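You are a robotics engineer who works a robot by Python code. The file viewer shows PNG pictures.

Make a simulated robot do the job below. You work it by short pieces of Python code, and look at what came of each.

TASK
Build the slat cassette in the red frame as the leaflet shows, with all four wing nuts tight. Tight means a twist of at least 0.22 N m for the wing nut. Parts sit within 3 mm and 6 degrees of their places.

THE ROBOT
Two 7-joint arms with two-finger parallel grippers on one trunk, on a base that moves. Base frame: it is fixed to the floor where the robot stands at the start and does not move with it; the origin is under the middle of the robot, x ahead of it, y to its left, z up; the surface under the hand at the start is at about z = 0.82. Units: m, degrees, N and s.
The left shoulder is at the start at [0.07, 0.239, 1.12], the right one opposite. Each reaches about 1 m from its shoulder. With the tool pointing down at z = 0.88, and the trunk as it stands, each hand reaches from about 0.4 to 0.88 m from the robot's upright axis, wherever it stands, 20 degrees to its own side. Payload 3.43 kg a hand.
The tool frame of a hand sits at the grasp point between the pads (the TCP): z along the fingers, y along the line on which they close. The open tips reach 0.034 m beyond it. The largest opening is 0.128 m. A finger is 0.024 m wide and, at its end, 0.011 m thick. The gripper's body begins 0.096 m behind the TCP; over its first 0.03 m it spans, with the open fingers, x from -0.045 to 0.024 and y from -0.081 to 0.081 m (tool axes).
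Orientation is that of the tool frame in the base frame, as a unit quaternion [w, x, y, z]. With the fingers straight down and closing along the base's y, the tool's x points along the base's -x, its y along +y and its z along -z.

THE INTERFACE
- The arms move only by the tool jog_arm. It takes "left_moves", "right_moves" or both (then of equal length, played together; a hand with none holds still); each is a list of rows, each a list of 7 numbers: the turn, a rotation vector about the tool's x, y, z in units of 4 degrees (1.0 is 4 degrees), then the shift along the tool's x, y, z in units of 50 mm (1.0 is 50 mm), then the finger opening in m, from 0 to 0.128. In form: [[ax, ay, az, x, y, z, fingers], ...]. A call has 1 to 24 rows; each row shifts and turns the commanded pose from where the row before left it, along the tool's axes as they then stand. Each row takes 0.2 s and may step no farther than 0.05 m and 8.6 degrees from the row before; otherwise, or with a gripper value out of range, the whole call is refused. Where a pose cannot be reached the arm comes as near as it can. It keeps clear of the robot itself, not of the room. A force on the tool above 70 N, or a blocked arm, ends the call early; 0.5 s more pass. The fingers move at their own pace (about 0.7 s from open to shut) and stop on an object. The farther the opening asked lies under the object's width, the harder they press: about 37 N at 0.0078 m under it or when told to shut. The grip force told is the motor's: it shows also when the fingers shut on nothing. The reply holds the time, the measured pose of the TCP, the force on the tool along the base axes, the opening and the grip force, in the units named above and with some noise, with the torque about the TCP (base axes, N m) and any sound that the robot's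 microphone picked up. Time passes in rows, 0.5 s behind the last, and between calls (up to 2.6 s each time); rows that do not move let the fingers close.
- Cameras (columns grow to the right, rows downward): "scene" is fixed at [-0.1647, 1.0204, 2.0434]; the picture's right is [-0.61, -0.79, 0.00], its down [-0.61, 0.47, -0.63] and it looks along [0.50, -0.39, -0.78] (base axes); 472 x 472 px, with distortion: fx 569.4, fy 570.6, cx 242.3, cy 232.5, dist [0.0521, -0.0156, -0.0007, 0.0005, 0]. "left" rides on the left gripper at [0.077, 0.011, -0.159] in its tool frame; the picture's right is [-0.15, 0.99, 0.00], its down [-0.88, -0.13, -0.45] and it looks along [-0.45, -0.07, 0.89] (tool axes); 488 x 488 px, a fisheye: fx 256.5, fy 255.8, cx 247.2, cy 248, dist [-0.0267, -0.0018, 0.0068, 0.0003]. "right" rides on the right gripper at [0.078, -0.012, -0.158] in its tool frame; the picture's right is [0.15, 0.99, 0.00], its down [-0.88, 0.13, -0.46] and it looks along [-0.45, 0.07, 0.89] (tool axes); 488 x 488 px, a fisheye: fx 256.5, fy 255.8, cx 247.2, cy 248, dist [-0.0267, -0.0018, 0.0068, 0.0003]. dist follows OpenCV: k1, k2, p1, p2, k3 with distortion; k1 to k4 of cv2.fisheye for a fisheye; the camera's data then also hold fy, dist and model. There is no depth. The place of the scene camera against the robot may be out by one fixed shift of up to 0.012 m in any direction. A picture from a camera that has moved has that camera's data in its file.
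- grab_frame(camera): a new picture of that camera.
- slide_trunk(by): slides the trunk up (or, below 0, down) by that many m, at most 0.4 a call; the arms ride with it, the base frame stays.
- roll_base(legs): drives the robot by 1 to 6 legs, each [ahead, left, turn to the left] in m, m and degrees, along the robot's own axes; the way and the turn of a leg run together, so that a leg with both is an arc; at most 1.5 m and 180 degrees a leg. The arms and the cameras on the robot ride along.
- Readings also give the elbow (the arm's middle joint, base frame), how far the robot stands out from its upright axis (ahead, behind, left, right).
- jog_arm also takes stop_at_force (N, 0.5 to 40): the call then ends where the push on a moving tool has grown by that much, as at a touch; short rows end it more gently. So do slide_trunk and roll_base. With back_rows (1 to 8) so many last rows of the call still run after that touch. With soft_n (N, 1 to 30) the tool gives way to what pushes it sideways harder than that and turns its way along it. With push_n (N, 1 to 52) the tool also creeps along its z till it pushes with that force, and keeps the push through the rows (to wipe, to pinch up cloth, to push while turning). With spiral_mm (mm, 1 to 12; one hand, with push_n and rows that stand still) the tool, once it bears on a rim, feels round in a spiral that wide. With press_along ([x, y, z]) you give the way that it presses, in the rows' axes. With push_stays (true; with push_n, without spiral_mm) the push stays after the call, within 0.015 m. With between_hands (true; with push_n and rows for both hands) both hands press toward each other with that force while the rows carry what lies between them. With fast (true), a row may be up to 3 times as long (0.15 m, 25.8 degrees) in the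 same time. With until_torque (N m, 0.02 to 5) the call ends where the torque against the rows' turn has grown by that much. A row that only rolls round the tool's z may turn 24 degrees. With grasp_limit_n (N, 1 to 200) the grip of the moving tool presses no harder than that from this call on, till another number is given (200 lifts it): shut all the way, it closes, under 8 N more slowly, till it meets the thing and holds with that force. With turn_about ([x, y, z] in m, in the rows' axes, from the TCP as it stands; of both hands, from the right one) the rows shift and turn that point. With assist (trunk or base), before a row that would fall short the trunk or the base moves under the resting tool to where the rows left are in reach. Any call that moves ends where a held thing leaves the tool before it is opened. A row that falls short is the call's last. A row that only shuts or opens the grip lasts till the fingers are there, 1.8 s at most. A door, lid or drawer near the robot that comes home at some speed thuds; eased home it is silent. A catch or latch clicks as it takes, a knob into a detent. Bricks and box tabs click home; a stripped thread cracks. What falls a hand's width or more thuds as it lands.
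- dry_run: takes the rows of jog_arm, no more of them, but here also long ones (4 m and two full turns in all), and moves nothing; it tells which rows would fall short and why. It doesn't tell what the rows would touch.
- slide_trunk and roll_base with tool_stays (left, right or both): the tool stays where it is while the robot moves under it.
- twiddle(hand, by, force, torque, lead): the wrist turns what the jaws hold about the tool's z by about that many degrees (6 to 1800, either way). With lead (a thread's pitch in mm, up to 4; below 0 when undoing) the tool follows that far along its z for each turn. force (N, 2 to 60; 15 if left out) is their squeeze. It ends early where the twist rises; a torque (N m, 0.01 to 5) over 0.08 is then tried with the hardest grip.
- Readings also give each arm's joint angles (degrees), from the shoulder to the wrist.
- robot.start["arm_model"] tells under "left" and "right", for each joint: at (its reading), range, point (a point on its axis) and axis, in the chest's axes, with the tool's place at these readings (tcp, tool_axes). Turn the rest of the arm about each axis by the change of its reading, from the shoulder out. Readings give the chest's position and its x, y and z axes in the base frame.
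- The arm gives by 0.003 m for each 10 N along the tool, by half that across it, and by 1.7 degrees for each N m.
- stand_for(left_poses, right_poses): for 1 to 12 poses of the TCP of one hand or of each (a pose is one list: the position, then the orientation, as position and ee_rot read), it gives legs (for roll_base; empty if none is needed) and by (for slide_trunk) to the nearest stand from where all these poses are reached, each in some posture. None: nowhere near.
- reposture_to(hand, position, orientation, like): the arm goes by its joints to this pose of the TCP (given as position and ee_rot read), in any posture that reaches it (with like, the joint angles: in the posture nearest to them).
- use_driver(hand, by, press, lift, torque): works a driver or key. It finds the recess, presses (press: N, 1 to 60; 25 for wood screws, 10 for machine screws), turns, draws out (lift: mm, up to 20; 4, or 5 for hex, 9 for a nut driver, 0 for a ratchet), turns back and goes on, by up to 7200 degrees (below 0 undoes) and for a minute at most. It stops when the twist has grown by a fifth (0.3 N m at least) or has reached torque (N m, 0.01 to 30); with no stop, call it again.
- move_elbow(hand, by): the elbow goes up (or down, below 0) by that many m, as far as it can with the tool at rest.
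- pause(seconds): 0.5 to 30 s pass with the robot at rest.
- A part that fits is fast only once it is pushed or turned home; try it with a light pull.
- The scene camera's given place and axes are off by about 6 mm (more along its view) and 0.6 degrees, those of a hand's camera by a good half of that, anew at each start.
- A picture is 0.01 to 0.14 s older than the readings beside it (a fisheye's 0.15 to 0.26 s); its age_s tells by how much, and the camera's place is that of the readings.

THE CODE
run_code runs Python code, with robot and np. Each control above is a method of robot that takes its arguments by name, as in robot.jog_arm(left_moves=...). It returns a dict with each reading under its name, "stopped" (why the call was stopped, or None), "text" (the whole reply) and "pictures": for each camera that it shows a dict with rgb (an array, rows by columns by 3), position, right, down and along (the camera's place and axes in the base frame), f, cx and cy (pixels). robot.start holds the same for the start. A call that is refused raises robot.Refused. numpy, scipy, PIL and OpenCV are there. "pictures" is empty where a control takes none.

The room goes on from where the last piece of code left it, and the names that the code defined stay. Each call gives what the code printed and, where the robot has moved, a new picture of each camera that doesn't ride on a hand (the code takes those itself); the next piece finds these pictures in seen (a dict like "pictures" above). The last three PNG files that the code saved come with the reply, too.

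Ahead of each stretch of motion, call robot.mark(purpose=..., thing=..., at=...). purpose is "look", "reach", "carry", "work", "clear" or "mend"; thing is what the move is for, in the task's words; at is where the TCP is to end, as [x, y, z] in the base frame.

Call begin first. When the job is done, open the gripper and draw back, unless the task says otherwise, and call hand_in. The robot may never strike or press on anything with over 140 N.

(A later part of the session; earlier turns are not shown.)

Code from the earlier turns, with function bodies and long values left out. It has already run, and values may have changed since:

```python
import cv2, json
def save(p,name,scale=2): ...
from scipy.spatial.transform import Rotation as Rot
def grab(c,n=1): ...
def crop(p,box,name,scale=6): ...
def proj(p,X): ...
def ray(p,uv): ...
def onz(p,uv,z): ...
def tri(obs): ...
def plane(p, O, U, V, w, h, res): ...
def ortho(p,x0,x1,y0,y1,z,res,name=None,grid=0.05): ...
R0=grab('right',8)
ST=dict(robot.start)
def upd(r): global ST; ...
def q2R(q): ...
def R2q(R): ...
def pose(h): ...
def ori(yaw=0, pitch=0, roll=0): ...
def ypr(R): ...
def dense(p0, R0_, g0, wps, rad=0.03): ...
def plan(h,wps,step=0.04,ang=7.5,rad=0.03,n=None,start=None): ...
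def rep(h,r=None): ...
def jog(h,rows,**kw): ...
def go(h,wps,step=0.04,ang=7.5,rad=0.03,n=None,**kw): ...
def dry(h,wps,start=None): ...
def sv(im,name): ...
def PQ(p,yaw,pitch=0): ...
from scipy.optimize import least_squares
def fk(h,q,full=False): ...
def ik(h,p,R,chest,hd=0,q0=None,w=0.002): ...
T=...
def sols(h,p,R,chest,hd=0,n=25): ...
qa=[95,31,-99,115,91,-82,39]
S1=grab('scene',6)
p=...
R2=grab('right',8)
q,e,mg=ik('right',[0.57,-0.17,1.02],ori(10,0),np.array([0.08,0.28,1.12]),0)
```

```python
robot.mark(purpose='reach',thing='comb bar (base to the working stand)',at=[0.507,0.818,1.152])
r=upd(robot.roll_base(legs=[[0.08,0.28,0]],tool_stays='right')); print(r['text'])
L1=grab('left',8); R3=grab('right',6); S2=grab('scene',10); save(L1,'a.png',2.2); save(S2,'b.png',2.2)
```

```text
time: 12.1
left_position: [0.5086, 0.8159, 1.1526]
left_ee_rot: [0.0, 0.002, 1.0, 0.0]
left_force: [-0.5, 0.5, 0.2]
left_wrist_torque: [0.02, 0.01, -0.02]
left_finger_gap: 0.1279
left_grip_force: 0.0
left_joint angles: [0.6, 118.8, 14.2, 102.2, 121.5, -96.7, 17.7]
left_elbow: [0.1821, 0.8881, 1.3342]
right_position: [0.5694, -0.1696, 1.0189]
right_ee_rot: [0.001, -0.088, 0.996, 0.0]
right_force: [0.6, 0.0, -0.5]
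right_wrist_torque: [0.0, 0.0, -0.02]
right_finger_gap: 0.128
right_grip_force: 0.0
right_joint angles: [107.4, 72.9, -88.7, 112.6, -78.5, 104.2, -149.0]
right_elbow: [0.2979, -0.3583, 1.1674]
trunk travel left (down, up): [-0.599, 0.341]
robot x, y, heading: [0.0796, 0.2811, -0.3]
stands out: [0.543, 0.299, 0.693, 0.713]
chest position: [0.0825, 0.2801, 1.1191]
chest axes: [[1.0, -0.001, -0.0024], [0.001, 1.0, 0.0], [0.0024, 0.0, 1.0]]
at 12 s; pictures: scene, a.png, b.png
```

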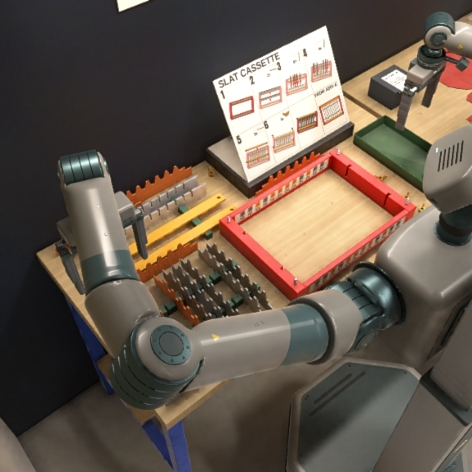

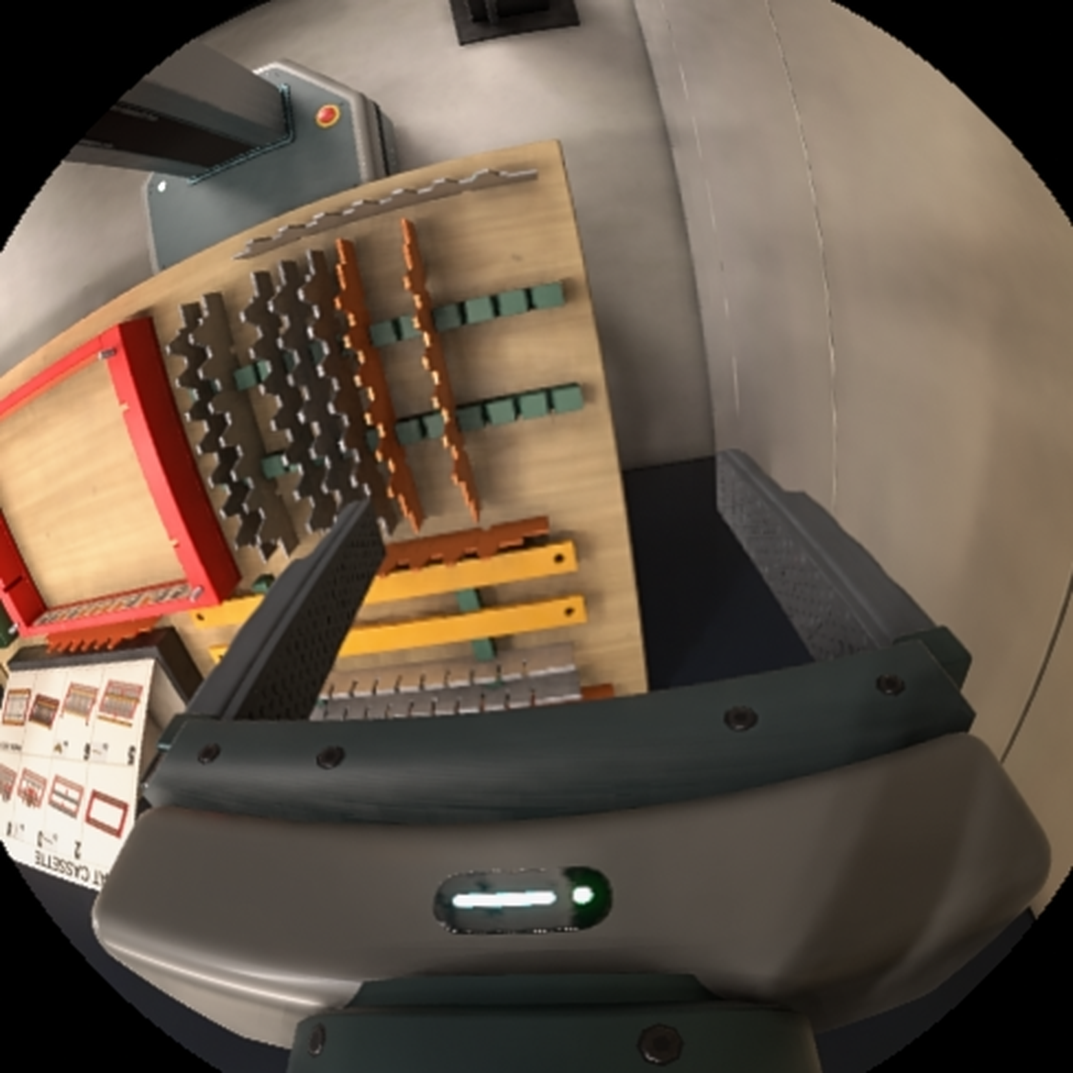

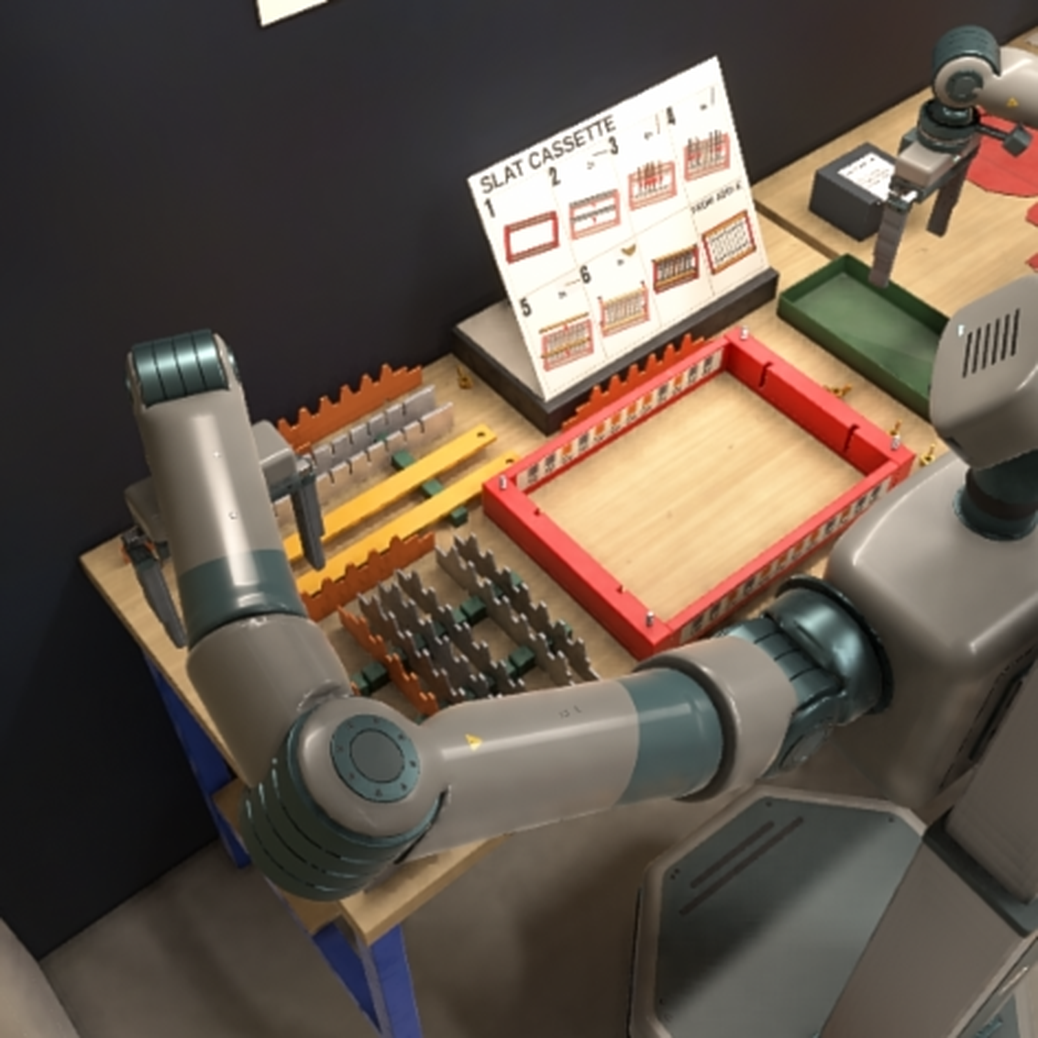

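```python
def chest(): return np.array(ST['chest position']),ST['robot x, y, heading'][2]
ch,hd=chest(); ch0=ch
for tgt in ([0.79,0.64,1.03],):
    q1,e,mg=ik('left',tgt,ori(-88),ch,0,qa); print(np.round(q1),e,mg)
    q0=np.array(ST['left_joint angles'])
    for s in np.linspace(0,1,11):
        p,R,pts=fk('left',q0+(q1-q0)*s,True); print(np.round(p+ch,3),ypr(Rot.from_matrix(R)),np.round(pts[3]+ch,2))
dry('left',[([0.79,0.64,1.03],ori(-88))])
```

```text
[ 109.   40. -103.   69.  104.  -95.  -60.] 9.681361314011395e-07 19.888000106479296
[0.504 0.814 1.156] [0.07 0.25 0.07] [0.18 0.89 1.33]
[0.491 0.863 1.12 ] [-0.27  2.92 -7.16] [0.15 0.92 1.28]
[0.491 0.888 1.07 ] [ -2.96   5.54 -14.11] [0.14 0.94 1.22]
[0.509 0.89  1.016] [ -8.02   8.48 -20.  ] [0.16 0.94 1.16]
[0.542 0.87  0.969] [-15.43  11.84 -24.05] [0.19 0.94 1.11]
[0.585 0.833 0.936] [-25.11  15.3  -25.52] [0.24 0.93 1.08]
[0.632 0.786 0.919] [-36.95  18.02 -23.93] [0.3  0.92 1.07]
[0.679 0.736 0.921] [-50.48  18.78 -19.38] [0.36 0.89 1.08]
[0.721 0.692 0.94 ] [-64.56  16.35 -12.85] [0.42 0.85 1.12]
[0.759 0.659 0.976] [-77.54  10.05  -5.95] [0.46 0.81 1.17]
[0.79 0.64 1.03] [-88.   0.   0.] [0.48 0.77 1.23]
every row is in reach
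at 12 s; pictures: scene
```

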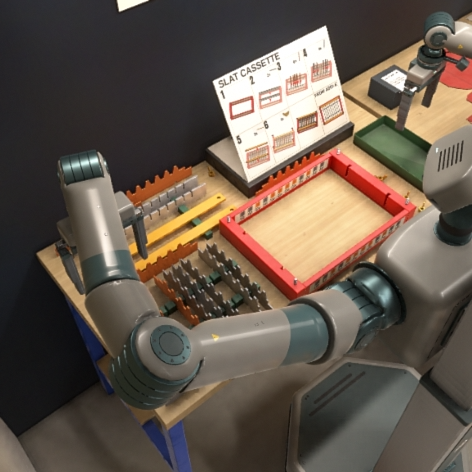

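```python
tgt=[0.77,0.66,1.08]
q1,e,mg=ik('left',tgt,ori(-88),ch,0,qa); print(np.round(q1),e,mg)
robot.mark(purpose='reach',thing='front comb bar',at=tgt)
try:
    r=upd(robot.reposture_to(hand='left',position=tgt,orientation=R2q(ori(-88)),like=[float(v) for v in q1])); rep('left',r); print(ST['left_joint angles'])
    L2=grab('left',8); save(L2,'a.png',2.2)
except robot.Refused as e: print('refused',e)
```

```text
[ 115.   42. -105.   70.  107.  -98.  -61.] 1.2073889242199746e-06 16.58577199326693
left t 19.1 p [0.7704 0.6599 1.0798] ypr [-87.89   0.     0.16] F [0.8, -0.1, 0.5] T [-0.06, -0.01, -0.02] gap 0.1279 gf 0.1 | stop: None
[115.4, 43.0, -104.2, 71.9, 106.2, -98.6, -60.0]
at 19 s; pictures: scene, a.png
```

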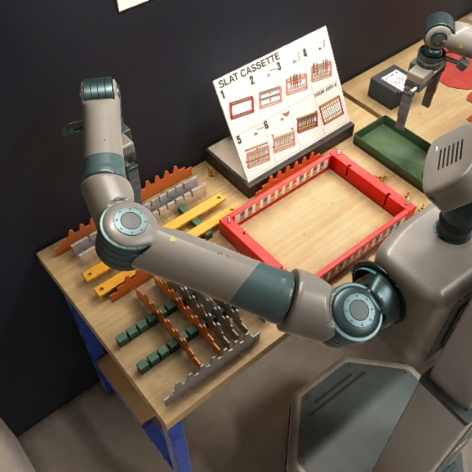

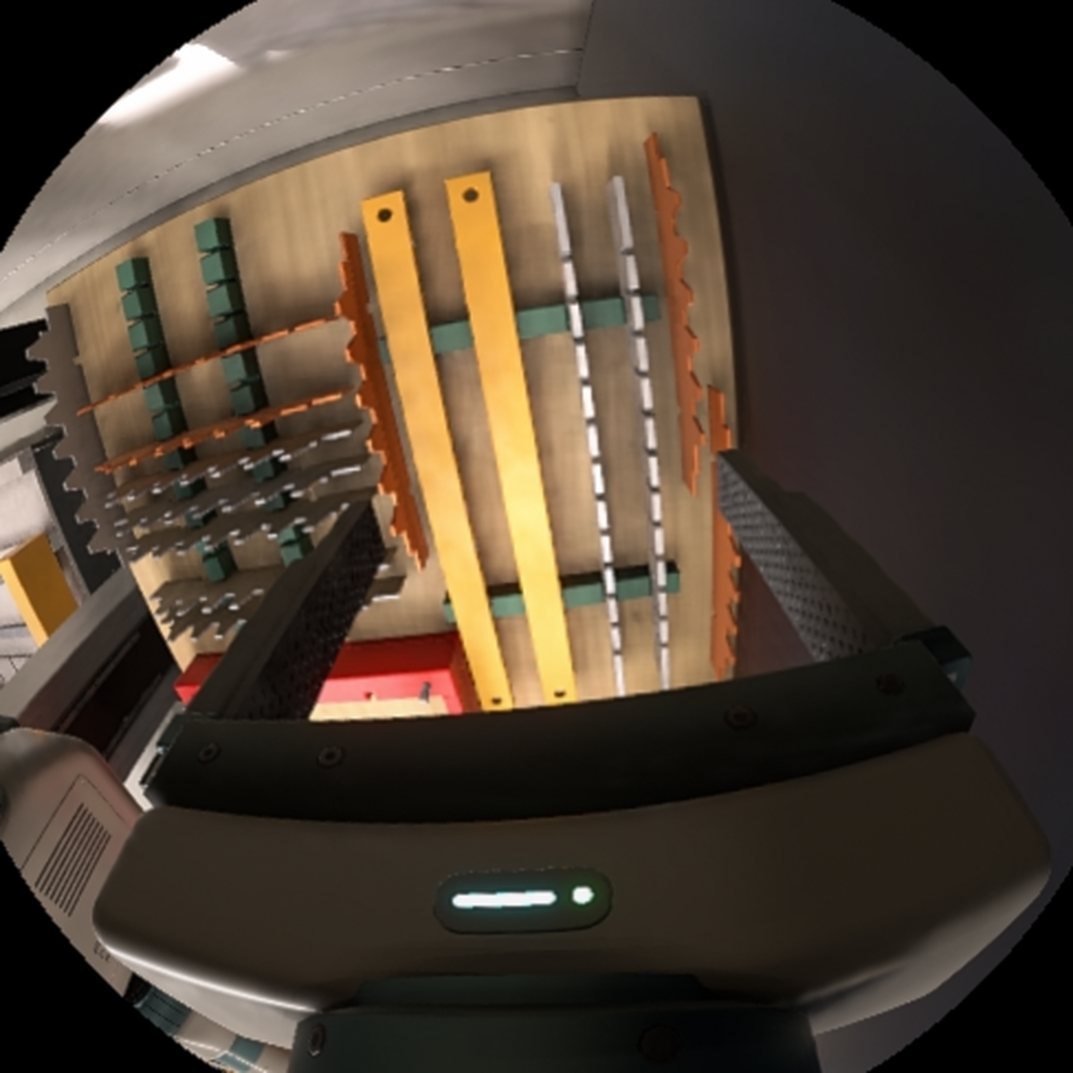

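```python
import time
from PIL import ImageDraw
def patch(p,uv,hw=12,sc=8,marks=(),label=''):
    u0=int(round(uv[0]))-hw; v0=int(round(uv[1]))-hw; n=(2*hw+1)*sc
    a,b=np.meshgrid((np.arange(n)+0.5)/sc-0.5+u0,(np.arange(n)+0.5)/sc-0.5+v0)
    im=np.clip(cv2.remap(p['rgb'].astype(np.float32),a.astype(np.float32),b.astype(np.float32),cv2.INTER_CUBIC),0,255).astype(np.uint8).copy()
    for m in marks:
        c=(int(round((m[0]-u0+0.5)*sc-0.5)),int(round((m[1]-v0+0.5)*sc-0.5))); cv2.drawMarker(im,c,(0,255,255),cv2.MARKER_CROSS,9,1)
    cv2.putText(im,label,(2,12),0,0.42,(255,255,255),1); return im
def montage(pts,views,name,hw=12,sc=7):
    rows=[]
    for nm,X in pts.items():
        row=[]
        for vn in views:
            p=globals()[vn]; uv=proj(p,X)[0]
            row.append(patch(p,uv,hw,sc,[uv],nm+' '+vn))
        rows.append(np.hstack(row))
    sv(np.vstack(rows),name)
ortho(L2,0.6,0.92,0.33,0.9,0.865,0.0005,'a.png',0.02)
ortho(S2,0.33,0.75,-0.1,0.5,0.87,0.0005,'b.png',0.02)
ortho(R0,0.33,0.75,-0.1,0.5,0.87,0.0005,'c.png',0.02)
```

```text
at 19 s; pictures: a.png, b.png, c.png
```

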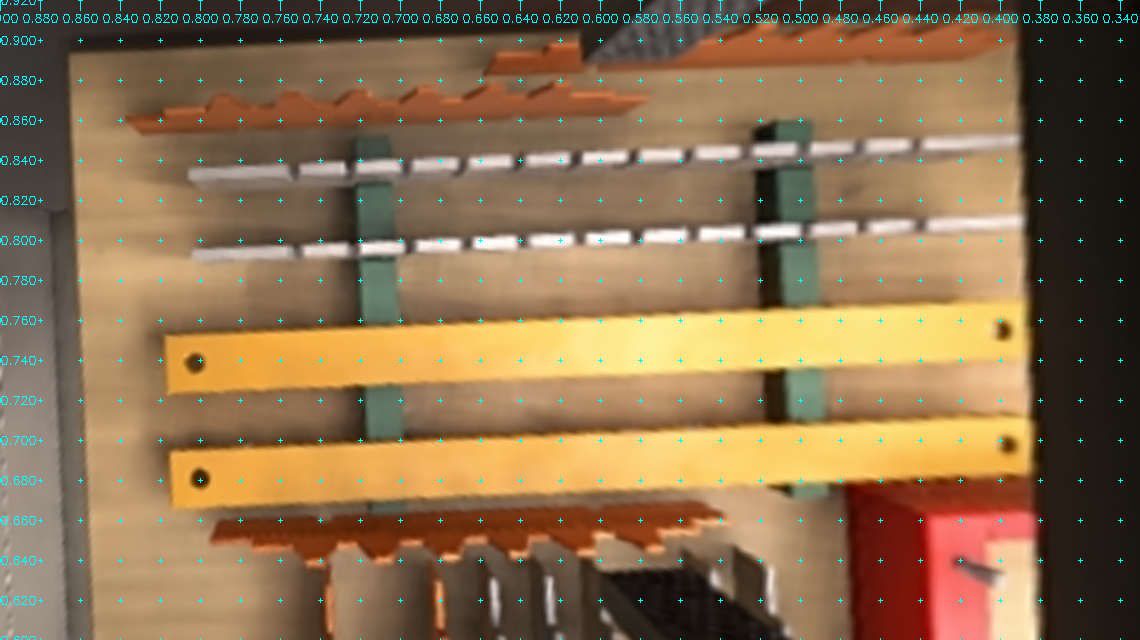

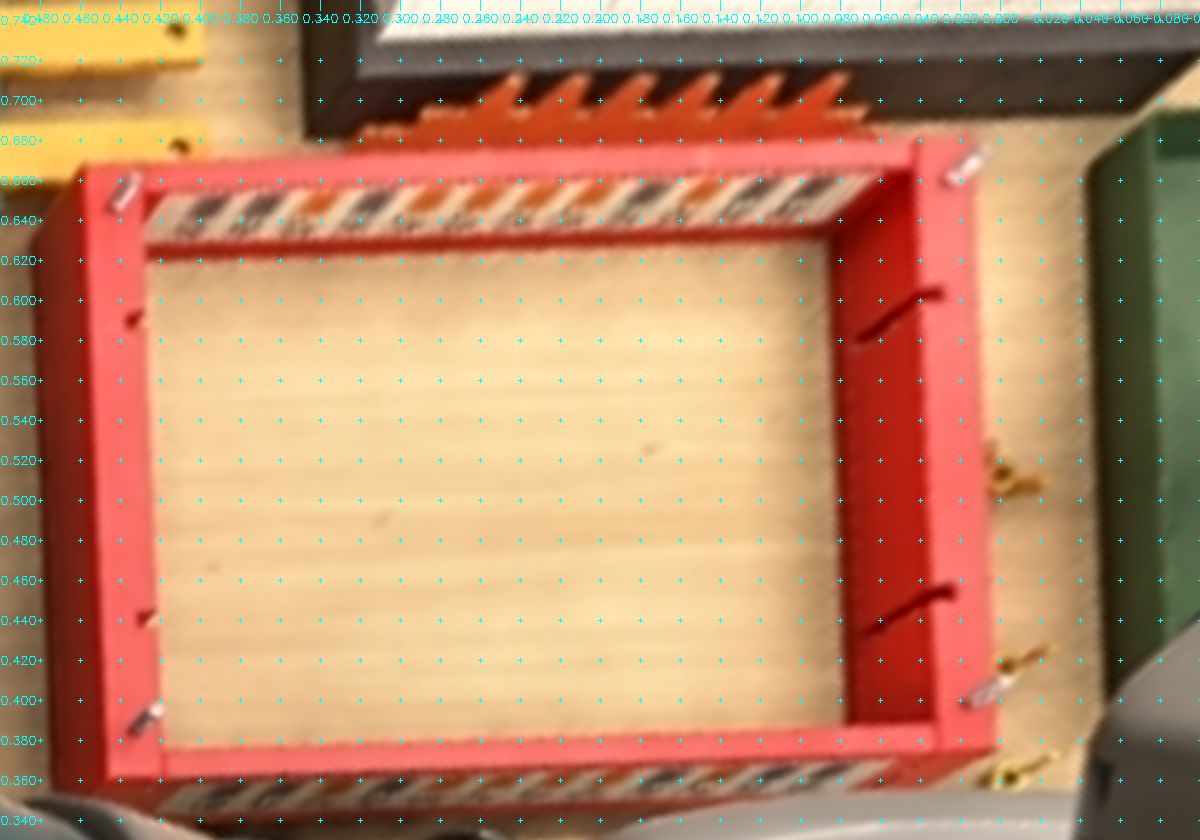

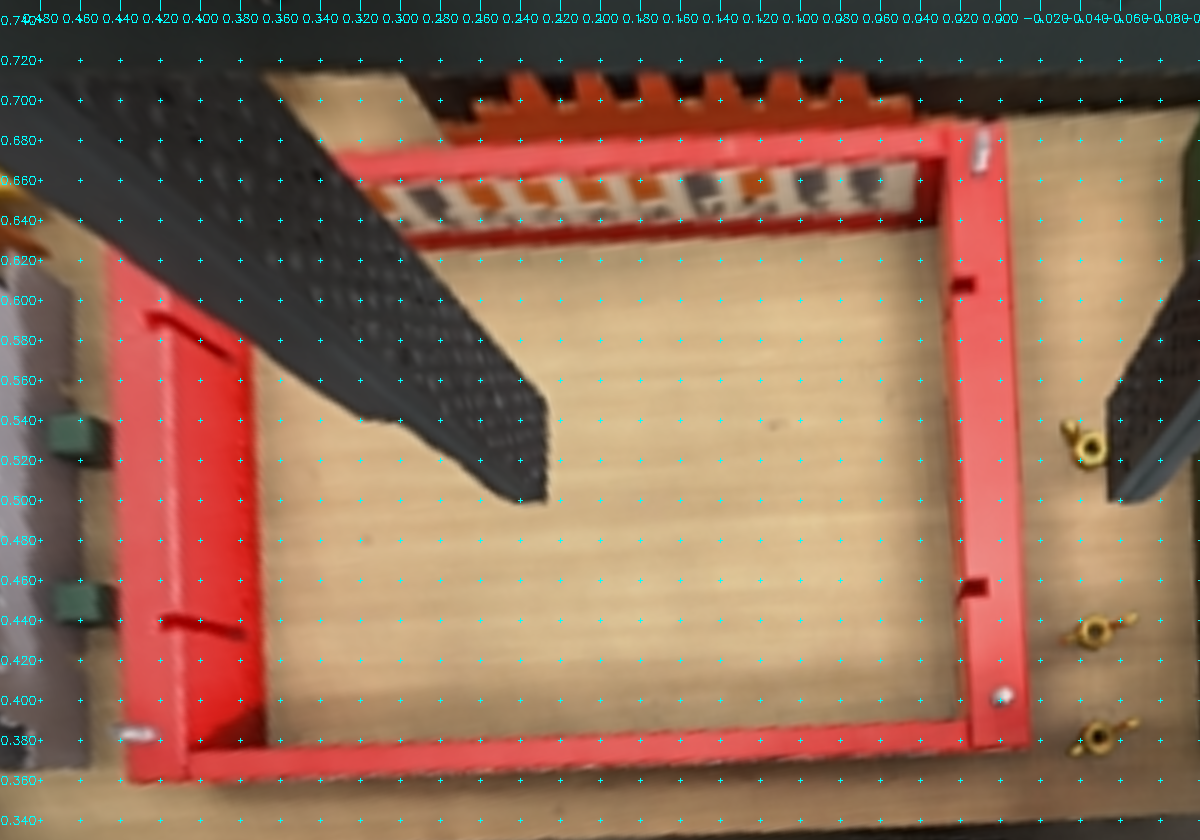

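```python
from scipy.ndimage import map_coordinates, gaussian_filter1d
CAL={c:np.zeros(6) for c in 'LRS'}
def cam(p,d):
    q=dict(p); M=np.stack([p['right'],p['down'],p['along']],1); u,_,vt=np.linalg.svd(M); M=u@vt
    q['position']=p['position']+M@d[:3]; M2=M@cv2.Rodrigues(np.array(d[3:6],float))[0]
    q['right'],q['down'],q['along']=M2.T; return q
def C(n): return cam(globals()[n],CAL[n[0]])
def samp(p,uv):
    return np.stack([map_coordinates(p['rgb'][...,k],[uv[...,1],uv[...,0]],order=1,mode='nearest') for k in range(3)],-1)
def edge(p,A,B,inside,test,search=4,sp=3.0,minc=25):
    A,B=np.array(A,float),np.array(B,float)
    e=proj(p,[A,B]); n=int(np.clip(np.linalg.norm(e[0]-e[1])/sp,2,80))
    t=(np.arange(n)+0.5)/n; X=A+np.outer(t,B-A); uv=proj(p,X); d=proj(p,X+(B-A)*1e-3)-uv; d/=np.linalg.norm(d,axis=1,keepdims=True)
    nr=np.stack([-d[:,1],d[:,0]],1); sg=np.sign(((proj(p,X+np.array(inside)*1e-3)-uv)*nr).sum(1)); nr*=sg[:,None]
    s=np.arange(-search-3,search+3.01,0.25); out=[]; H,W=p['rgb'].shape[:2]
    pr=np.mean([samp(p,uv[:,None]+nr[:,None]*s[None,:,None]+d[:,None]*k) for k in(-1,0,1)],0)
    for i in range(n):
        if not(4<uv[i,0]<W-5 and 4<uv[i,1]<H-5): continue
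        if p['model']=='fisheye' and np.hypot(*(uv[i]-[p['cx'],p['cy']]))>268: continue
        g=np.linalg.norm(gaussian_filter1d(pr[i],2.5,axis=0,order=1),axis=1)
        best=None
        for j in range(12,len(s)-12):
            if g[j]>=g[j-1] and g[j]>g[j+1]:
                ci,co=pr[i,j+7:j+10].mean(0),pr[i,j-9:j-6].mean(0)
                if np.linalg.norm(ci-co)>minc and test(ci,co) and (best is None or g[j]>g[best]): best=j
        if best is None: continue
        j=best; off=0.5*(g[j-1]-g[j+1])/(g[j-1]-2*g[j]+g[j+1]); out.append(uv[i]+nr[i]*(s[j]+off*0.25))
    return np.array(out).reshape(-1,2)
isred=lambda c: c[0]>1.7*c[1] and c[0]>70 and abs(c[1]-c[2])<0.12*c[0]+6
iswood=lambda c: c[0]>75 and 1.08<c[0]/(c[1]+1e-6)<1.55 and 1.12<c[1]/(c[2]+1e-6)<1.7
isyel=lambda c: c[0]>130 and c[1]>1.75*c[2] and c[1]>0.55*c[0]
def loc(o,th,v):
    c,s=np.cos(np.radians(th)),np.sin(np.radians(th)); v=np.array(v,float)
    return np.stack([o[0]+c*v[...,0]-s*v[...,1],o[1]+s*v[...,0]+c*v[...,1],v[...,2]],-1)
M=dict(fx=0.524,fy=0.216,fth=2.2,zt=0.870,zr=0.870,Ho=0.224,Hi=0.194,Wo=0.155,Wi=0.138,z0=0.82,
       y1x=0.688,y1y=0.597,y1th=2.3,y2x=0.748,y2y=0.598,y2th=2.3,yz=0.838,yt=0.004,yw=0.0155,yl=0.228,yh=0.214)
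def lines(M):
    F=lambda v:loc((M['fx'],M['fy']),M['fth'],v); D=lambda v:loc((0,0),M['fth'],v); L={}
    for s in(-1,1):
        w=M['Wi']-0.012;h=M['Hi']-0.015
        L['eo%d'%s]=(F([-w,s*M['Ho'],M['zt']]),F([w,s*M['Ho'],M['zt']]),D([0,s,0]),M['zt']-M['z0'],'f')
        L['ei%d'%s]=(F([-w,s*M['Hi'],M['zt']]),F([w,s*M['Hi'],M['zt']]),D([0,-s,0]),M['zt']-M['z0'],'f')
        L['ro%d'%s]=(F([s*M['Wo'],-h,M['zr']]),F([s*M['Wo'],h,M['zr']]),D([s,0,0]),M['zr']-M['z0'],'f')
        L['ri%d'%s]=(F([s*M['Wi'],-h,M['zr']]),F([s*M['Wi'],h,M['zr']]),D([-s,0,0]),M['zr']-M['z0'],'f')
        for k in '12':
            Y=lambda v:loc((M['y'+k+'x'],M['y'+k+'y']),M['y'+k+'th'],v); E=lambda v:loc((0,0),M['y'+k+'th'],v)
            L['y%ss%d'%(k,s)]=(Y([s*M['yw'],-0.21,M['yz']]),Y([s*M['yw'],0.21,M['yz']]),E([s,0,0]),M['yt'],'y')
            L['y%se%d'%(k,s)]=(Y([-0.011,s*M['yl'],M['yz']]),Y([0.011,s*M['yl'],M['yz']]),E([0,s,0]),M['yt'],'y')
    return L
def collect(views,search,use='fy'):
    obs=[];L=lines(M)
    for vn in views:
        p=C(vn)
        for k,(A,B,nrm,h,ty) in L.items():
            if ty not in use: continue
            facing=(p['position']-A)@nrm>0; dz=np.array([0,0,-h])
            isin=isred if ty=='f' else isyel
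            t=lambda ci,co:isin(ci) and iswood(co)
            uv=edge(p,A+dz,B+dz,[0,0,1]-nrm,t,search) if facing else edge(p,A,B,-nrm,t,search)
            if len(uv)>=2: obs.append((vn,k,int(facing),uv))
            if facing and ty=='f' and k[0]=='e' and search<3:
                if np.linalg.norm(proj(p,(A+B)/2)-proj(p,(A+B)/2+dz))>8:
                    uv=edge(p,A,B,-nrm,lambda ci,co:isred(ci) and isred(co),search,minc=18)
                    if len(uv)>=2: obs.append((vn,k,0,uv))
    return obs
def lres(p,A,B,uv):
    n=np.cross(A-p['position'],B-p['position']); n/=np.linalg.norm(n); return ray(p,uv)@n*p['f']
def show(vn,obs,name,sc=2.3,box=None):
    p=C(vn); im=cv2.resize(np.clip(p['rgb'],0,255).astype(np.uint8),None,fx=sc,fy=sc,interpolation=cv2.INTER_CUBIC)
    for k,(A,B,nrm,h,ty) in lines(M).items():
        uv=proj(p,A+np.outer(np.linspace(0,1,20),B-A)); cv2.polylines(im,[np.round(((uv+0.5)*sc-0.5)*16).astype(np.int32)],False,(0,255,255),1,cv2.LINE_AA,4)
    for o in obs:
        if o[0]==vn:
            for u in o[3]: cv2.circle(im,tuple(np.round((u+0.5)*sc-0.5).astype(int)),1,(0,0,255),-1)
    sv(im,name)
VW=['L0','L1','L2','R0','R2','R3','S2']
obs=collect(VW,6)
print({v:sum(len(o[3]) for o in obs if o[0]==v) for v in VW})
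show('L0',obs,'a.png');show('L2',obs,'b.png');show('S2',obs,'c.png')
```

```text
{'L0': 302, 'L1': 190, 'L2': 183, 'R0': 293, 'R2': 190, 'R3': 189, 'S2': 267}
at 19 s; pictures: a.png, b.png, c.png
```

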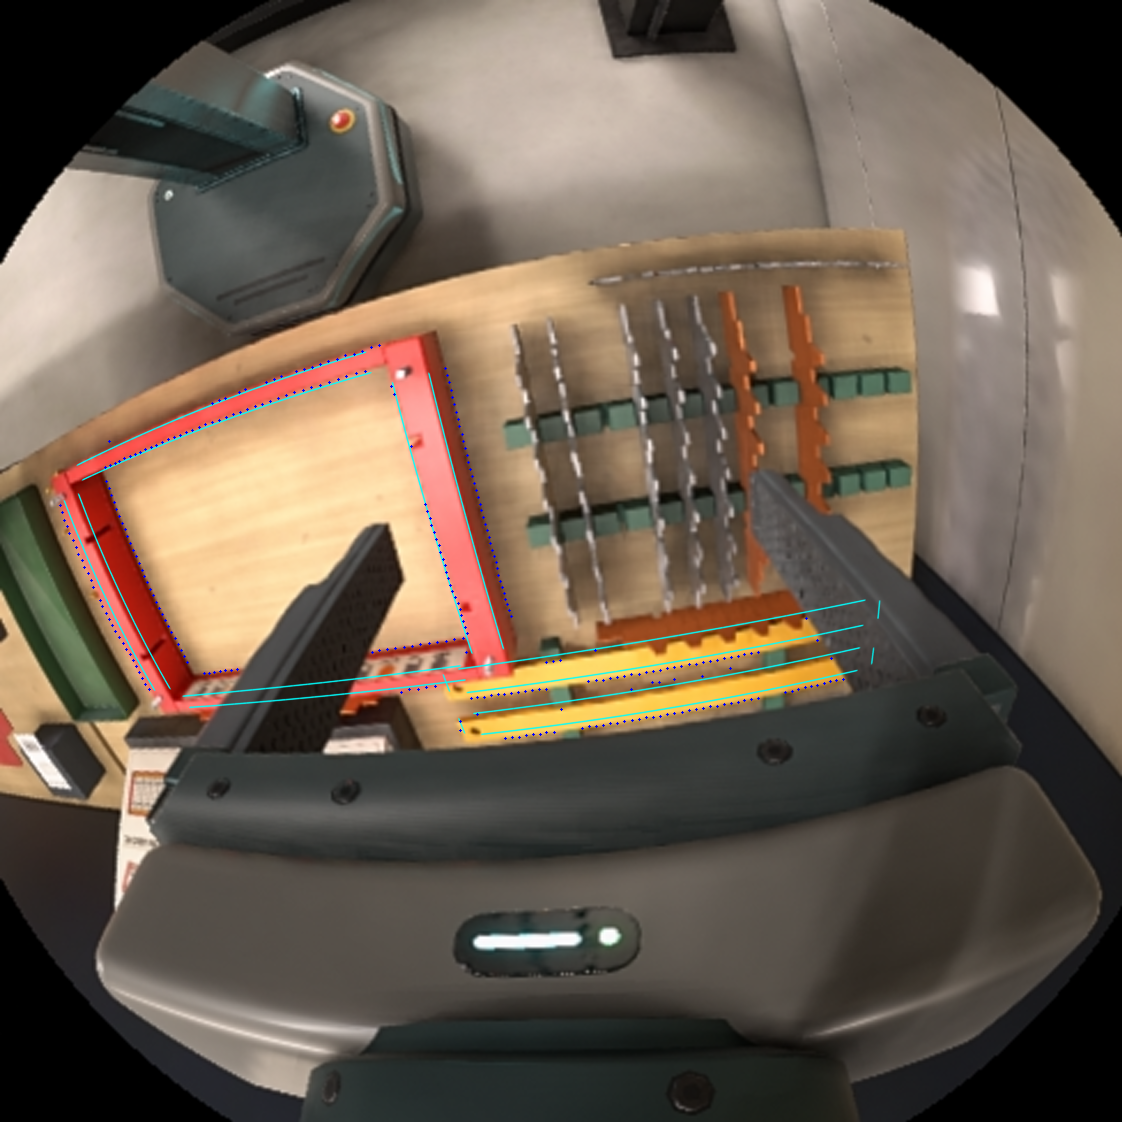

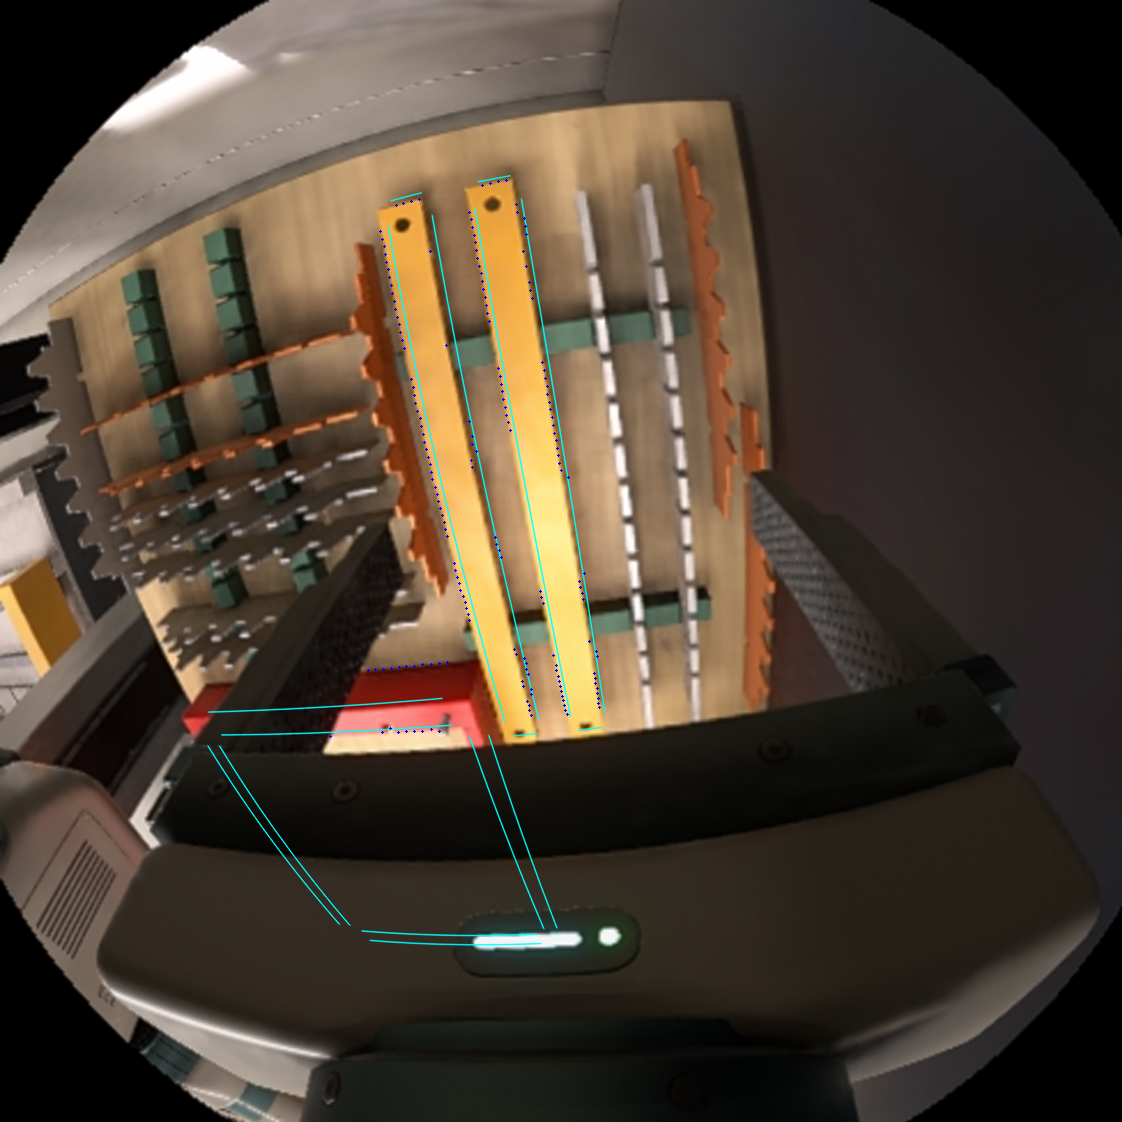

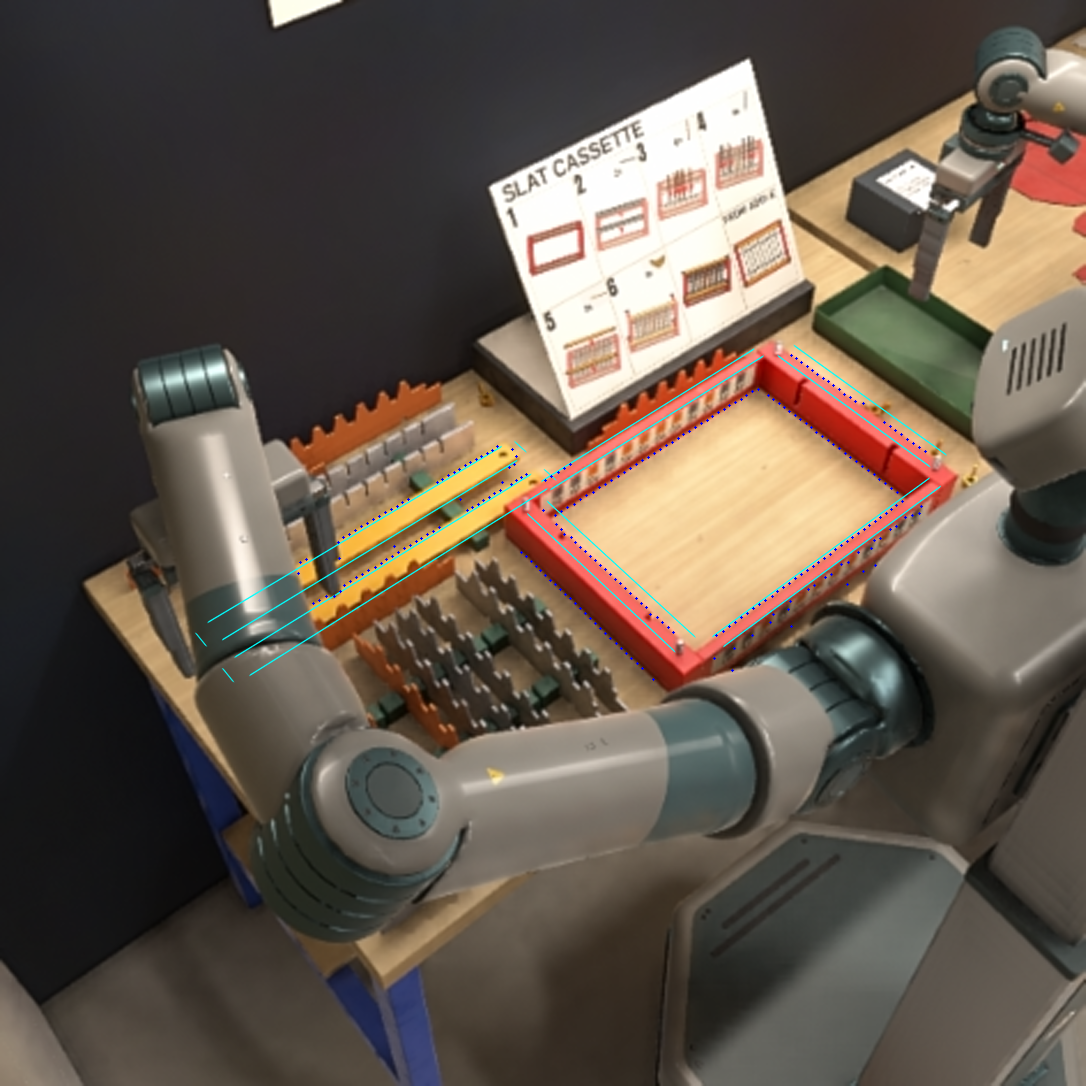

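```python
isyel=lambda c: c[0]>150 and (c[1]-c[2])>0.3*c[0] and c[1]>0.55*c[0]
EXTRA=[]
def solve(obs,keys=None,cams='LRS',verbose=True):
    global M,CAL
    keys=keys or list(M); x0=np.concatenate([[M[k] for k in keys]]+[CAL[c] for c in cams]); M0=dict(M)
    views=sorted(set(o[0] for o in obs))
    # camera-frame rays cached
    rc=[]
    for o in obs:
        p=dict(globals()[o[0]]); p['right'],p['down'],p['along']=np.eye(3); rc.append(ray(p,o[3]))
    def un(x):
        m=dict(M); m.update(zip(keys,x[:len(keys)])); cal=dict(CAL)
        for i,c in enumerate(cams): cal[c]=x[len(keys)+6*i:len(keys)+6*i+6]
        return m,cal
    def f(x,det=False):
        m,cal=un(x); L=lines(m); cs={v:cam(globals()[v],cal[v[0]]) for v in views}; res=[]
        for o,r in zip(obs,rc):
            A,B,nrm,h,ty=L[o[1]]; dz=np.array([0,0,-h*o[2]]); p=cs[o[0]]
            n=np.cross(A+dz-p['position'],B+dz-p['position']); n/=np.linalg.norm(n)
            res.append(r@np.array([n@p['right'],n@p['down'],n@p['along']])*p['f'])
        if det: return res
        res=[r/np.sqrt(max(1,len(r)/6))/0.3 for r in res]
        pri=[cal[c]/np.array([.004]*3+[.006]*3)/(2.5 if c=='S' else 1) for c in cams]
        pri.append([(m[k]-M0[k])/(2 if 'th' in k else 0.01) for k in keys])
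        ex=[e(m,cal) for e in EXTRA]
        return np.concatenate(res+pri+ex)
    s=least_squares(f,x0,loss='soft_l1',f_scale=0.7,x_scale=[1 if 'th' in k else 0.003 for k in keys]+[0.003]*(6*len(cams)))
    M,CAL=un(s.x); res=f(s.x,True)
    cov=np.linalg.inv(s.jac.T@s.jac); sd=np.sqrt(np.diag(cov))
    if verbose:
        print({k:(round(float(M[k]),4),round(float(sd[i]),4)) for i,k in enumerate(keys)})
        for i,c in enumerate(cams):
            j=len(keys)+6*i; print(c,np.round(CAL[c][:3]*1e3,2),np.round(np.degrees(CAL[c][3:]),3),'sd',np.round(sd[j:j+3]*1e3,2),np.round(np.degrees(sd[j+3:j+6]),3))
        for v in views:
            print(v,' '.join('%s%s:%.2f'%(o[1],'b' if o[2] else '',np.median(r)) for o,r in zip(obs,res) if o[0]==v and len(r)>4))
solve(obs,verbose=False)
VW=['L0','L1','L2','R0','R1','R2','R3','S2','S0']
obs=collect(VW,3.5); solve(obs,verbose=False)
obs=collect(VW,2); solve(obs)
```

```text
{'fx': (0.5219, 0.0005), 'fy': (0.2161, 0.0006), 'fth': (2.2039, 0.0616), 'zt': (0.8752, 0.0004), 'zr': (0.8735, 0.0007), 'Ho': (0.225, 0.0002), 'Hi': (0.1961, 0.0002), 'Wo': (0.1559, 0.0003), 'Wi': (0.1407, 0.0002), 'z0': (0.8177, 0.0005), 'y1x': (0.6854, 0.0003), 'y1y': (0.5947, 0.0004), 'y1th': (2.2579, 0.0666), 'y2x': (0.7452, 0.0004), 'y2y': (0.5971, 0.0004), 'y2th': (2.2777, 0.0659), 'yz': (0.851, 0.0011), 'yt': (0.0026, 0.0009), 'yw': (0.0147, 0.0002), 'yl': (0.2248, 0.0005), 'yh': (0.214, 0.01)}
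L [-1.35 -2.98 -0.8 ] [-0.146  0.081  0.091] sd [0.73 1.06 0.51] [0.1   0.06  0.038]
R [-2.74 -1.18 -2.22] [-0.056  0.273  0.309] sd [1.05 0.95 0.35] [0.094 0.067 0.047]
S [ 4.36  2.91 -3.85] [ 0.418  0.223 -0.273] sd [3.46 3.15 2.03] [0.113 0.126 0.055]
L0 eo-1:0.56 ei-1b:0.20 ei-1:-0.12 ro-1b:-0.00 ri-1:0.19 eo1b:-0.36 eo1:0.32 ei1:0.03 ro1:0.06 ri1b:0.31 y1s1:-0.08 y2s1:-0.10
L1 ei-1b:-0.09 ro-1:0.01 ri-1b:-0.23 eo1b:-0.05 eo1:-0.02 ei1:-0.14 ri1b:-0.06 y1s1:0.02 y2s1:0.07
L2 y1s-1:0.05 y2s-1:-0.03 eo1b:-0.05 eo1:0.17 ei1:-0.14 y1s1b:-0.15 y2s1b:0.03 y2e1:-0.06
R0 eo-1:0.09 ei-1b:-0.36 ei-1:0.30 ro-1b:0.20 ri-1:0.18 eo1:-0.15 ei1b:-0.10 ei1:0.65 ro1:-0.08 ri1b:-0.04 y1s1:0.12 y2s1:0.09
R1 ro1:-0.13 ri1b:0.06 y2s1:0.10
R2 eo-1b:0.68 eo-1:0.17 ei-1:0.31 ro-1:-1.17 ri-1b:-1.21 ei1b:0.40 ei1:0.95 ro1:-1.20 ri1b:-1.05 y1s1:-0.92 y2s1:-1.05
R3 eo-1b:-0.26 eo-1:-0.61 ei-1:-0.39 ro-1:0.52 ri-1b:0.28 ei1b:-0.72 ei1:-0.14 ro1:0.43 ri1b:0.49 y1s1:0.48 y2s1:0.48
S0 eo-1:-0.00 ei-1b:0.12 ei-1:-0.17 ro-1b:-0.53 ri-1:0.13 eo1b:-0.06 eo1:0.17 ei1:-0.06 ri1b:0.15 y1s1:0.01 y2s1:-0.05
S2 eo-1:0.00 ei-1b:0.12 ei-1:-0.21 ro-1b:-1.22 ri-1:0.31 eo1b:-0.07 eo1:0.18 ei1:-0.03 ri1b:0.17 y1s1:-0.00 y2s1:-0.06
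at 19 s; pictures: none, as the robot has not moved
```

```python
fr=[robot.grab_frame(camera='right') for _ in range(8)]
print(fr[0]['text'])
for f_ in fr:
    p=f_['pictures']['right']; print(np.round(p['position'],4),np.round(p['along'],4),np.round(p['right'],4),p['age_s'],f_.get('right_position'))
R4=grab('right',8)
for p in (R2,R3,R4): print(np.round(p['position'],4),np.round(p['along'],4),np.round(p['right'],4))
def g(p): return cv2.cvtColor(p['rgb'].astype(np.float32),cv2.COLOR_RGB2GRAY)
def flow(a,b,uv,hw=22):
    u,v=uv; A=g(a)[v-hw:v+hw,u-hw:u+hw]; B=g(b)[v-hw-5:v+hw+5,u-hw-5:u+hw+5]
    W=np.float32([[1,0,5],[0,1,5]]); _,W=cv2.findTransformECC(A,B,W,cv2.MOTION_TRANSLATION,(3,100,1e-6)); return W[:,2]-5
for uv in [(360,110),(225,45),(405,130),(70,60),(175,255),(255,270),(167,314)]:
    for a,b in((R2,R3),(R3,R4)):
        X=onz(a,uv,0.83); print(uv,np.round(flow(a,b,uv),2),'pred',np.round(proj(b,X)[0]-uv,2),end=' | ')
    print()
```

```text
taken
[ 0.4954 -0.1959  1.1778] [ 0.4361  0.1436 -0.8883] [-0.318   0.948  -0.0028] 0.192 None
[ 0.4954 -0.1959  1.1778] [ 0.4361  0.1436 -0.8883] [-0.318   0.948  -0.0028] 0.192 None
[ 0.4954 -0.1959  1.1778] [ 0.4361  0.1436 -0.8883] [-0.318   0.948  -0.0028] 0.192 None
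[ 0.4954 -0.1959  1.1778] [ 0.4361  0.1436 -0.8883] [-0.318   0.948  -0.0028] 0.192 None
[ 0.4954 -0.1959  1.1778] [ 0.4361  0.1436 -0.8883] [-0.318   0.948  -0.0028] 0.192 None
[ 0.4954 -0.1959  1.1778] [ 0.4361  0.1436 -0.8883] [-0.318   0.948  -0.0028] 0.192 None
[ 0.4954 -0.1959  1.1778] [ 0.4361  0.1436 -0.8883] [-0.318   0.948  -0.0028] 0.192 None
[ 0.4954 -0.1959  1.1778] [ 0.4361  0.1436 -0.8883] [-0.318   0.948  -0.0028] 0.192 None
[ 0.4943 -0.1937  1.1783] [ 0.4362  0.1436 -0.8884] [-0.3191  0.9477 -0.0036]
[ 0.4963 -0.196   1.1773] [ 0.4349  0.1449 -0.8887] [-0.3188  0.9478 -0.0015]
[ 0.4954 -0.1959  1.1778] [ 0.4361  0.1436 -0.8883] [-0.318   0.948  -0.0028]
(360, 110) [1.51 2.11] pred [ 1.52 -0.37] | (360, 110) [0.91 0.45] pred [-0.04  0.29] | 
(225, 45) [2.48 1.98] pred [ 1.53 -0.78] | (225, 45) [0.82 0.26] pred [0.02 0.45] | 
(405, 130) [1.52 2.29] pred [ 1.26 -0.3 ] | (405, 130) [0.92 0.83] pred [-0.03  0.23] | 
(70, 60) [0.49 0.23] pred [ 0.46 -0.91] | (70, 60) [ 0.16 -0.04] pred [0.25 0.49] | 
(175, 255) [1.83 1.61] pred [ 1.02 -0.02] | (175, 255) [0.57 0.67] pred [0.32 0.11] | 
(255, 270) [1.91 1.79] pred [ 1.4  -0.08] | (255, 270) [0.9  0.64] pred [0.15 0.07] | 
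(167, 314) [1.57 0.47] pred [0.82 0.3 ] | (167, 314) [0.54 0.1 ] pred [ 0.35 -0.06] |
at 19 s; pictures: none, as the robot has not moved
```

```python
print('same image?',np.abs(fr[0]['pictures']['right']['rgb'].astype(float)-fr[1]['pictures']['right']['rgb']).mean())
L2old=L2
for i in range(3):
    r=upd(robot.pause(seconds=0.5)); print(r['time'],r['left_position'],r['left_ee_rot'],r['right_position'],r['right_ee_rot'],r['left_force'])
    p=grab('left',1); print('   ',p['position'],p['along'],p['right'],np.round(flow(L2old,p,(215,90)),2),np.round(flow(L2old,p,(280,265)),2))
    globals()['Lq%d'%i]=p; globals()['Rq%d'%i]=grab('right',1)
```

```text
same image? 2.0505562460808027
19.6 [0.7694, 0.6613, 1.0797] [0.001, 0.694, 0.72, 0.001] [0.5695, -0.1701, 1.0186] [0.001, -0.088, 0.996, 0.0] [0.3, -0.6, 0.8]
    [0.7774 0.7387 1.2391] [-0.048  -0.4544 -0.8895] [ 0.9938 -0.1107  0.0029] [-0.09 -0.35] [-0.1  -0.42]
20.1 [0.7694, 0.6612, 1.0796] [0.001, 0.694, 0.72, 0.001] [0.5695, -0.1701, 1.0185] [0.001, -0.088, 0.996, 0.0] [0.1, -0.4, 0.2]
    [0.7774 0.7387 1.2391] [-0.0481 -0.4544 -0.8895] [ 0.9938 -0.1107  0.0028] [-0.04 -0.39] [-0.05 -0.36]
20.6 [0.7694, 0.6612, 1.0796] [0.001, 0.694, 0.72, 0.001] [0.5695, -0.1701, 1.0185] [0.001, -0.088, 0.996, 0.0] [0.2, 0.4, -0.8]
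    [0.7774 0.7387 1.2391] [-0.0481 -0.4543 -0.8895] [ 0.9938 -0.1107  0.0028] [-0.03 -0.37] [-0.06 -0.37]
at 21 s; pictures: scene
```

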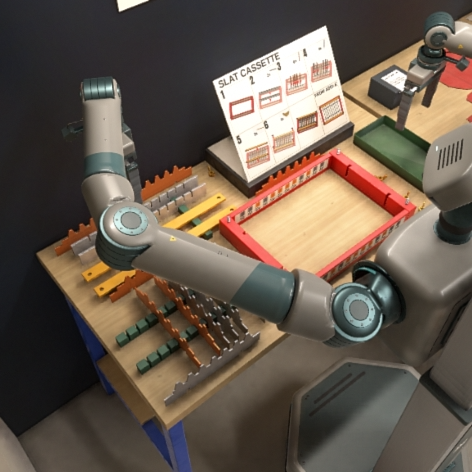

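```python
L2=grab('left',8); R4=grab('right',8); S3=grab('scene',8)
VW=['L0','L2','R0','R4','S2','S0']
obs=collect(VW,2.5); solve(obs,verbose=False); obs=collect(VW,2); solve(obs)
th=2.25; Uy=loc((0,0),th,[0,-1,0]); Ux=loc((0,0),th,[1,0,0])
def topv(vn,c,th,z,hx,hy,res=0.00025,grid=0.01,name=None,gain=1):
    # top view in turned axes about c; right = -y, up = +x ; grid labels in mm of the local axes
    p=C(vn) if isinstance(vn,str) else vn
    O=loc(c,th,[hx[1],hy[1],z]); im=np.clip(gain*plane(p,O,loc((0,0),th,[0,-1,0]),loc((0,0),th,[-1,0,0]),hy[1]-hy[0],hx[1]-hx[0],res),0,255).astype(np.uint8).copy()
    if grid:
        ys=np.arange(np.ceil(hy[0]/grid),hy[1]/grid)*grid; xs=np.arange(np.ceil(hx[0]/grid),hx[1]/grid)*grid
        for i,y in enumerate(ys):
            cc=int(round((hy[1]-y)/res))
            if grid/res>=36 or i%2==0: cv2.putText(im,'%d'%round(y*1e3),(cc-12,11),0,0.36,(0,255,255),1)
            for x in xs: cv2.drawMarker(im,(cc,int(round((hx[1]-x)/res))),(0,255,255),cv2.MARKER_CROSS,4,1)
        for x in xs: cv2.putText(im,'%d'%round(x*1e3),(0,int(round((hx[1]-x)/res))+4),0,0.36,(0,255,255),1)
    if name: sv(im,name)
    return im
sv(np.vstack([topv(v,(0.80,0.6),th,0.865,(-0.03,0.07),(-0.24,0.24),0.00035) for v in('L2','S0','S3')]),'a.png')
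ims=[plane(C(v),loc((0.80,0.6),th,[0,0.24,0.90]),Uy,[0,0,-1],0.48,0.1,0.00035) for v in('S0','S3')]
sv(np.vstack(ims),'b.png')
```

```text
{'fx': (0.5233, 0.0015), 'fy': (0.2209, 0.0013), 'fth': (2.3458, 0.1019), 'zt': (0.8791, 0.0027), 'zr': (0.8767, 0.0028), 'Ho': (0.2227, 0.0003), 'Hi': (0.194, 0.0003), 'Wo': (0.1548, 0.0003), 'Wi': (0.1394, 0.0002), 'z0': (0.8221, 0.0027), 'y1x': (0.6865, 0.0008), 'y1y': (0.595, 0.0011), 'y1th': (2.312, 0.1259), 'y2x': (0.7461, 0.0011), 'y2y': (0.5975, 0.001), 'y2th': (2.3529, 0.1237), 'yz': (0.8517, 0.0037), 'yt': (0.0018, 0.0008), 'yw': (0.0147, 0.0002), 'yl': (0.2237, 0.001), 'yh': (0.214, 0.01)}
L [-0.53 -1.82  0.79] [-0.188  0.185  0.041] sd [1.62 2.19 2.53] [0.141 0.096 0.097]
R [ 4.32  2.16 -1.26] [-0.108  0.176  0.088] sd [1.96 2.11 2.54] [0.101 0.084 0.075]
S [6.57 2.54 6.97] [ 0.453  0.057 -0.349] sd [3.63 3.56 3.88] [0.116 0.132 0.095]
L0 eo-1:0.36 ei-1b:0.04 ei-1:-0.28 ro-1b:0.01 ri-1:0.05 eo1b:-0.43 eo1:0.36 ei1:0.08 ro1:-0.07 ri1b:0.03 y1s1:-0.01 y2s1:0.00
L2 y1s-1:0.03 y2s-1:-0.02 eo1b:-0.00 eo1:0.12 ei1:-0.20 y1s1b:-0.12 y2s1b:0.08 y2e1:0.03
R0 eo-1:0.14 ei-1b:-0.34 ei-1:0.25 ro-1b:0.18 ri-1:-0.08 eo1:-0.26 ei1b:-0.19 ei1:0.48 ro1:0.01 ri1b:-0.04 y1s1:-0.04 y2s1:-0.06
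R4 eo-1b:0.22 eo-1:-0.24 ei-1:0.03 ro-1:0.04 ri-1b:-0.06 ei1b:-0.13 ei1:0.35 ro1:-0.07 ri1b:-0.00 y1s1:0.06 y2s1:0.12
S0 eo-1:0.00 ei-1b:0.11 ei-1:-0.17 ro-1b:-0.49 ri-1:0.16 eo1b:-0.06 eo1:0.18 ei1:-0.07 ri1b:0.13 y1s1:0.02 y2s1:-0.03
S2 eo-1:0.00 ei-1b:0.11 ei-1:-0.22 ro-1b:-1.24 ri-1:0.34 eo1b:-0.07 eo1:0.19 ei1:-0.04 ri1b:0.14 y1s1:0.04 y2s1:-0.04
at 21 s; pictures: a.png, b.png
```

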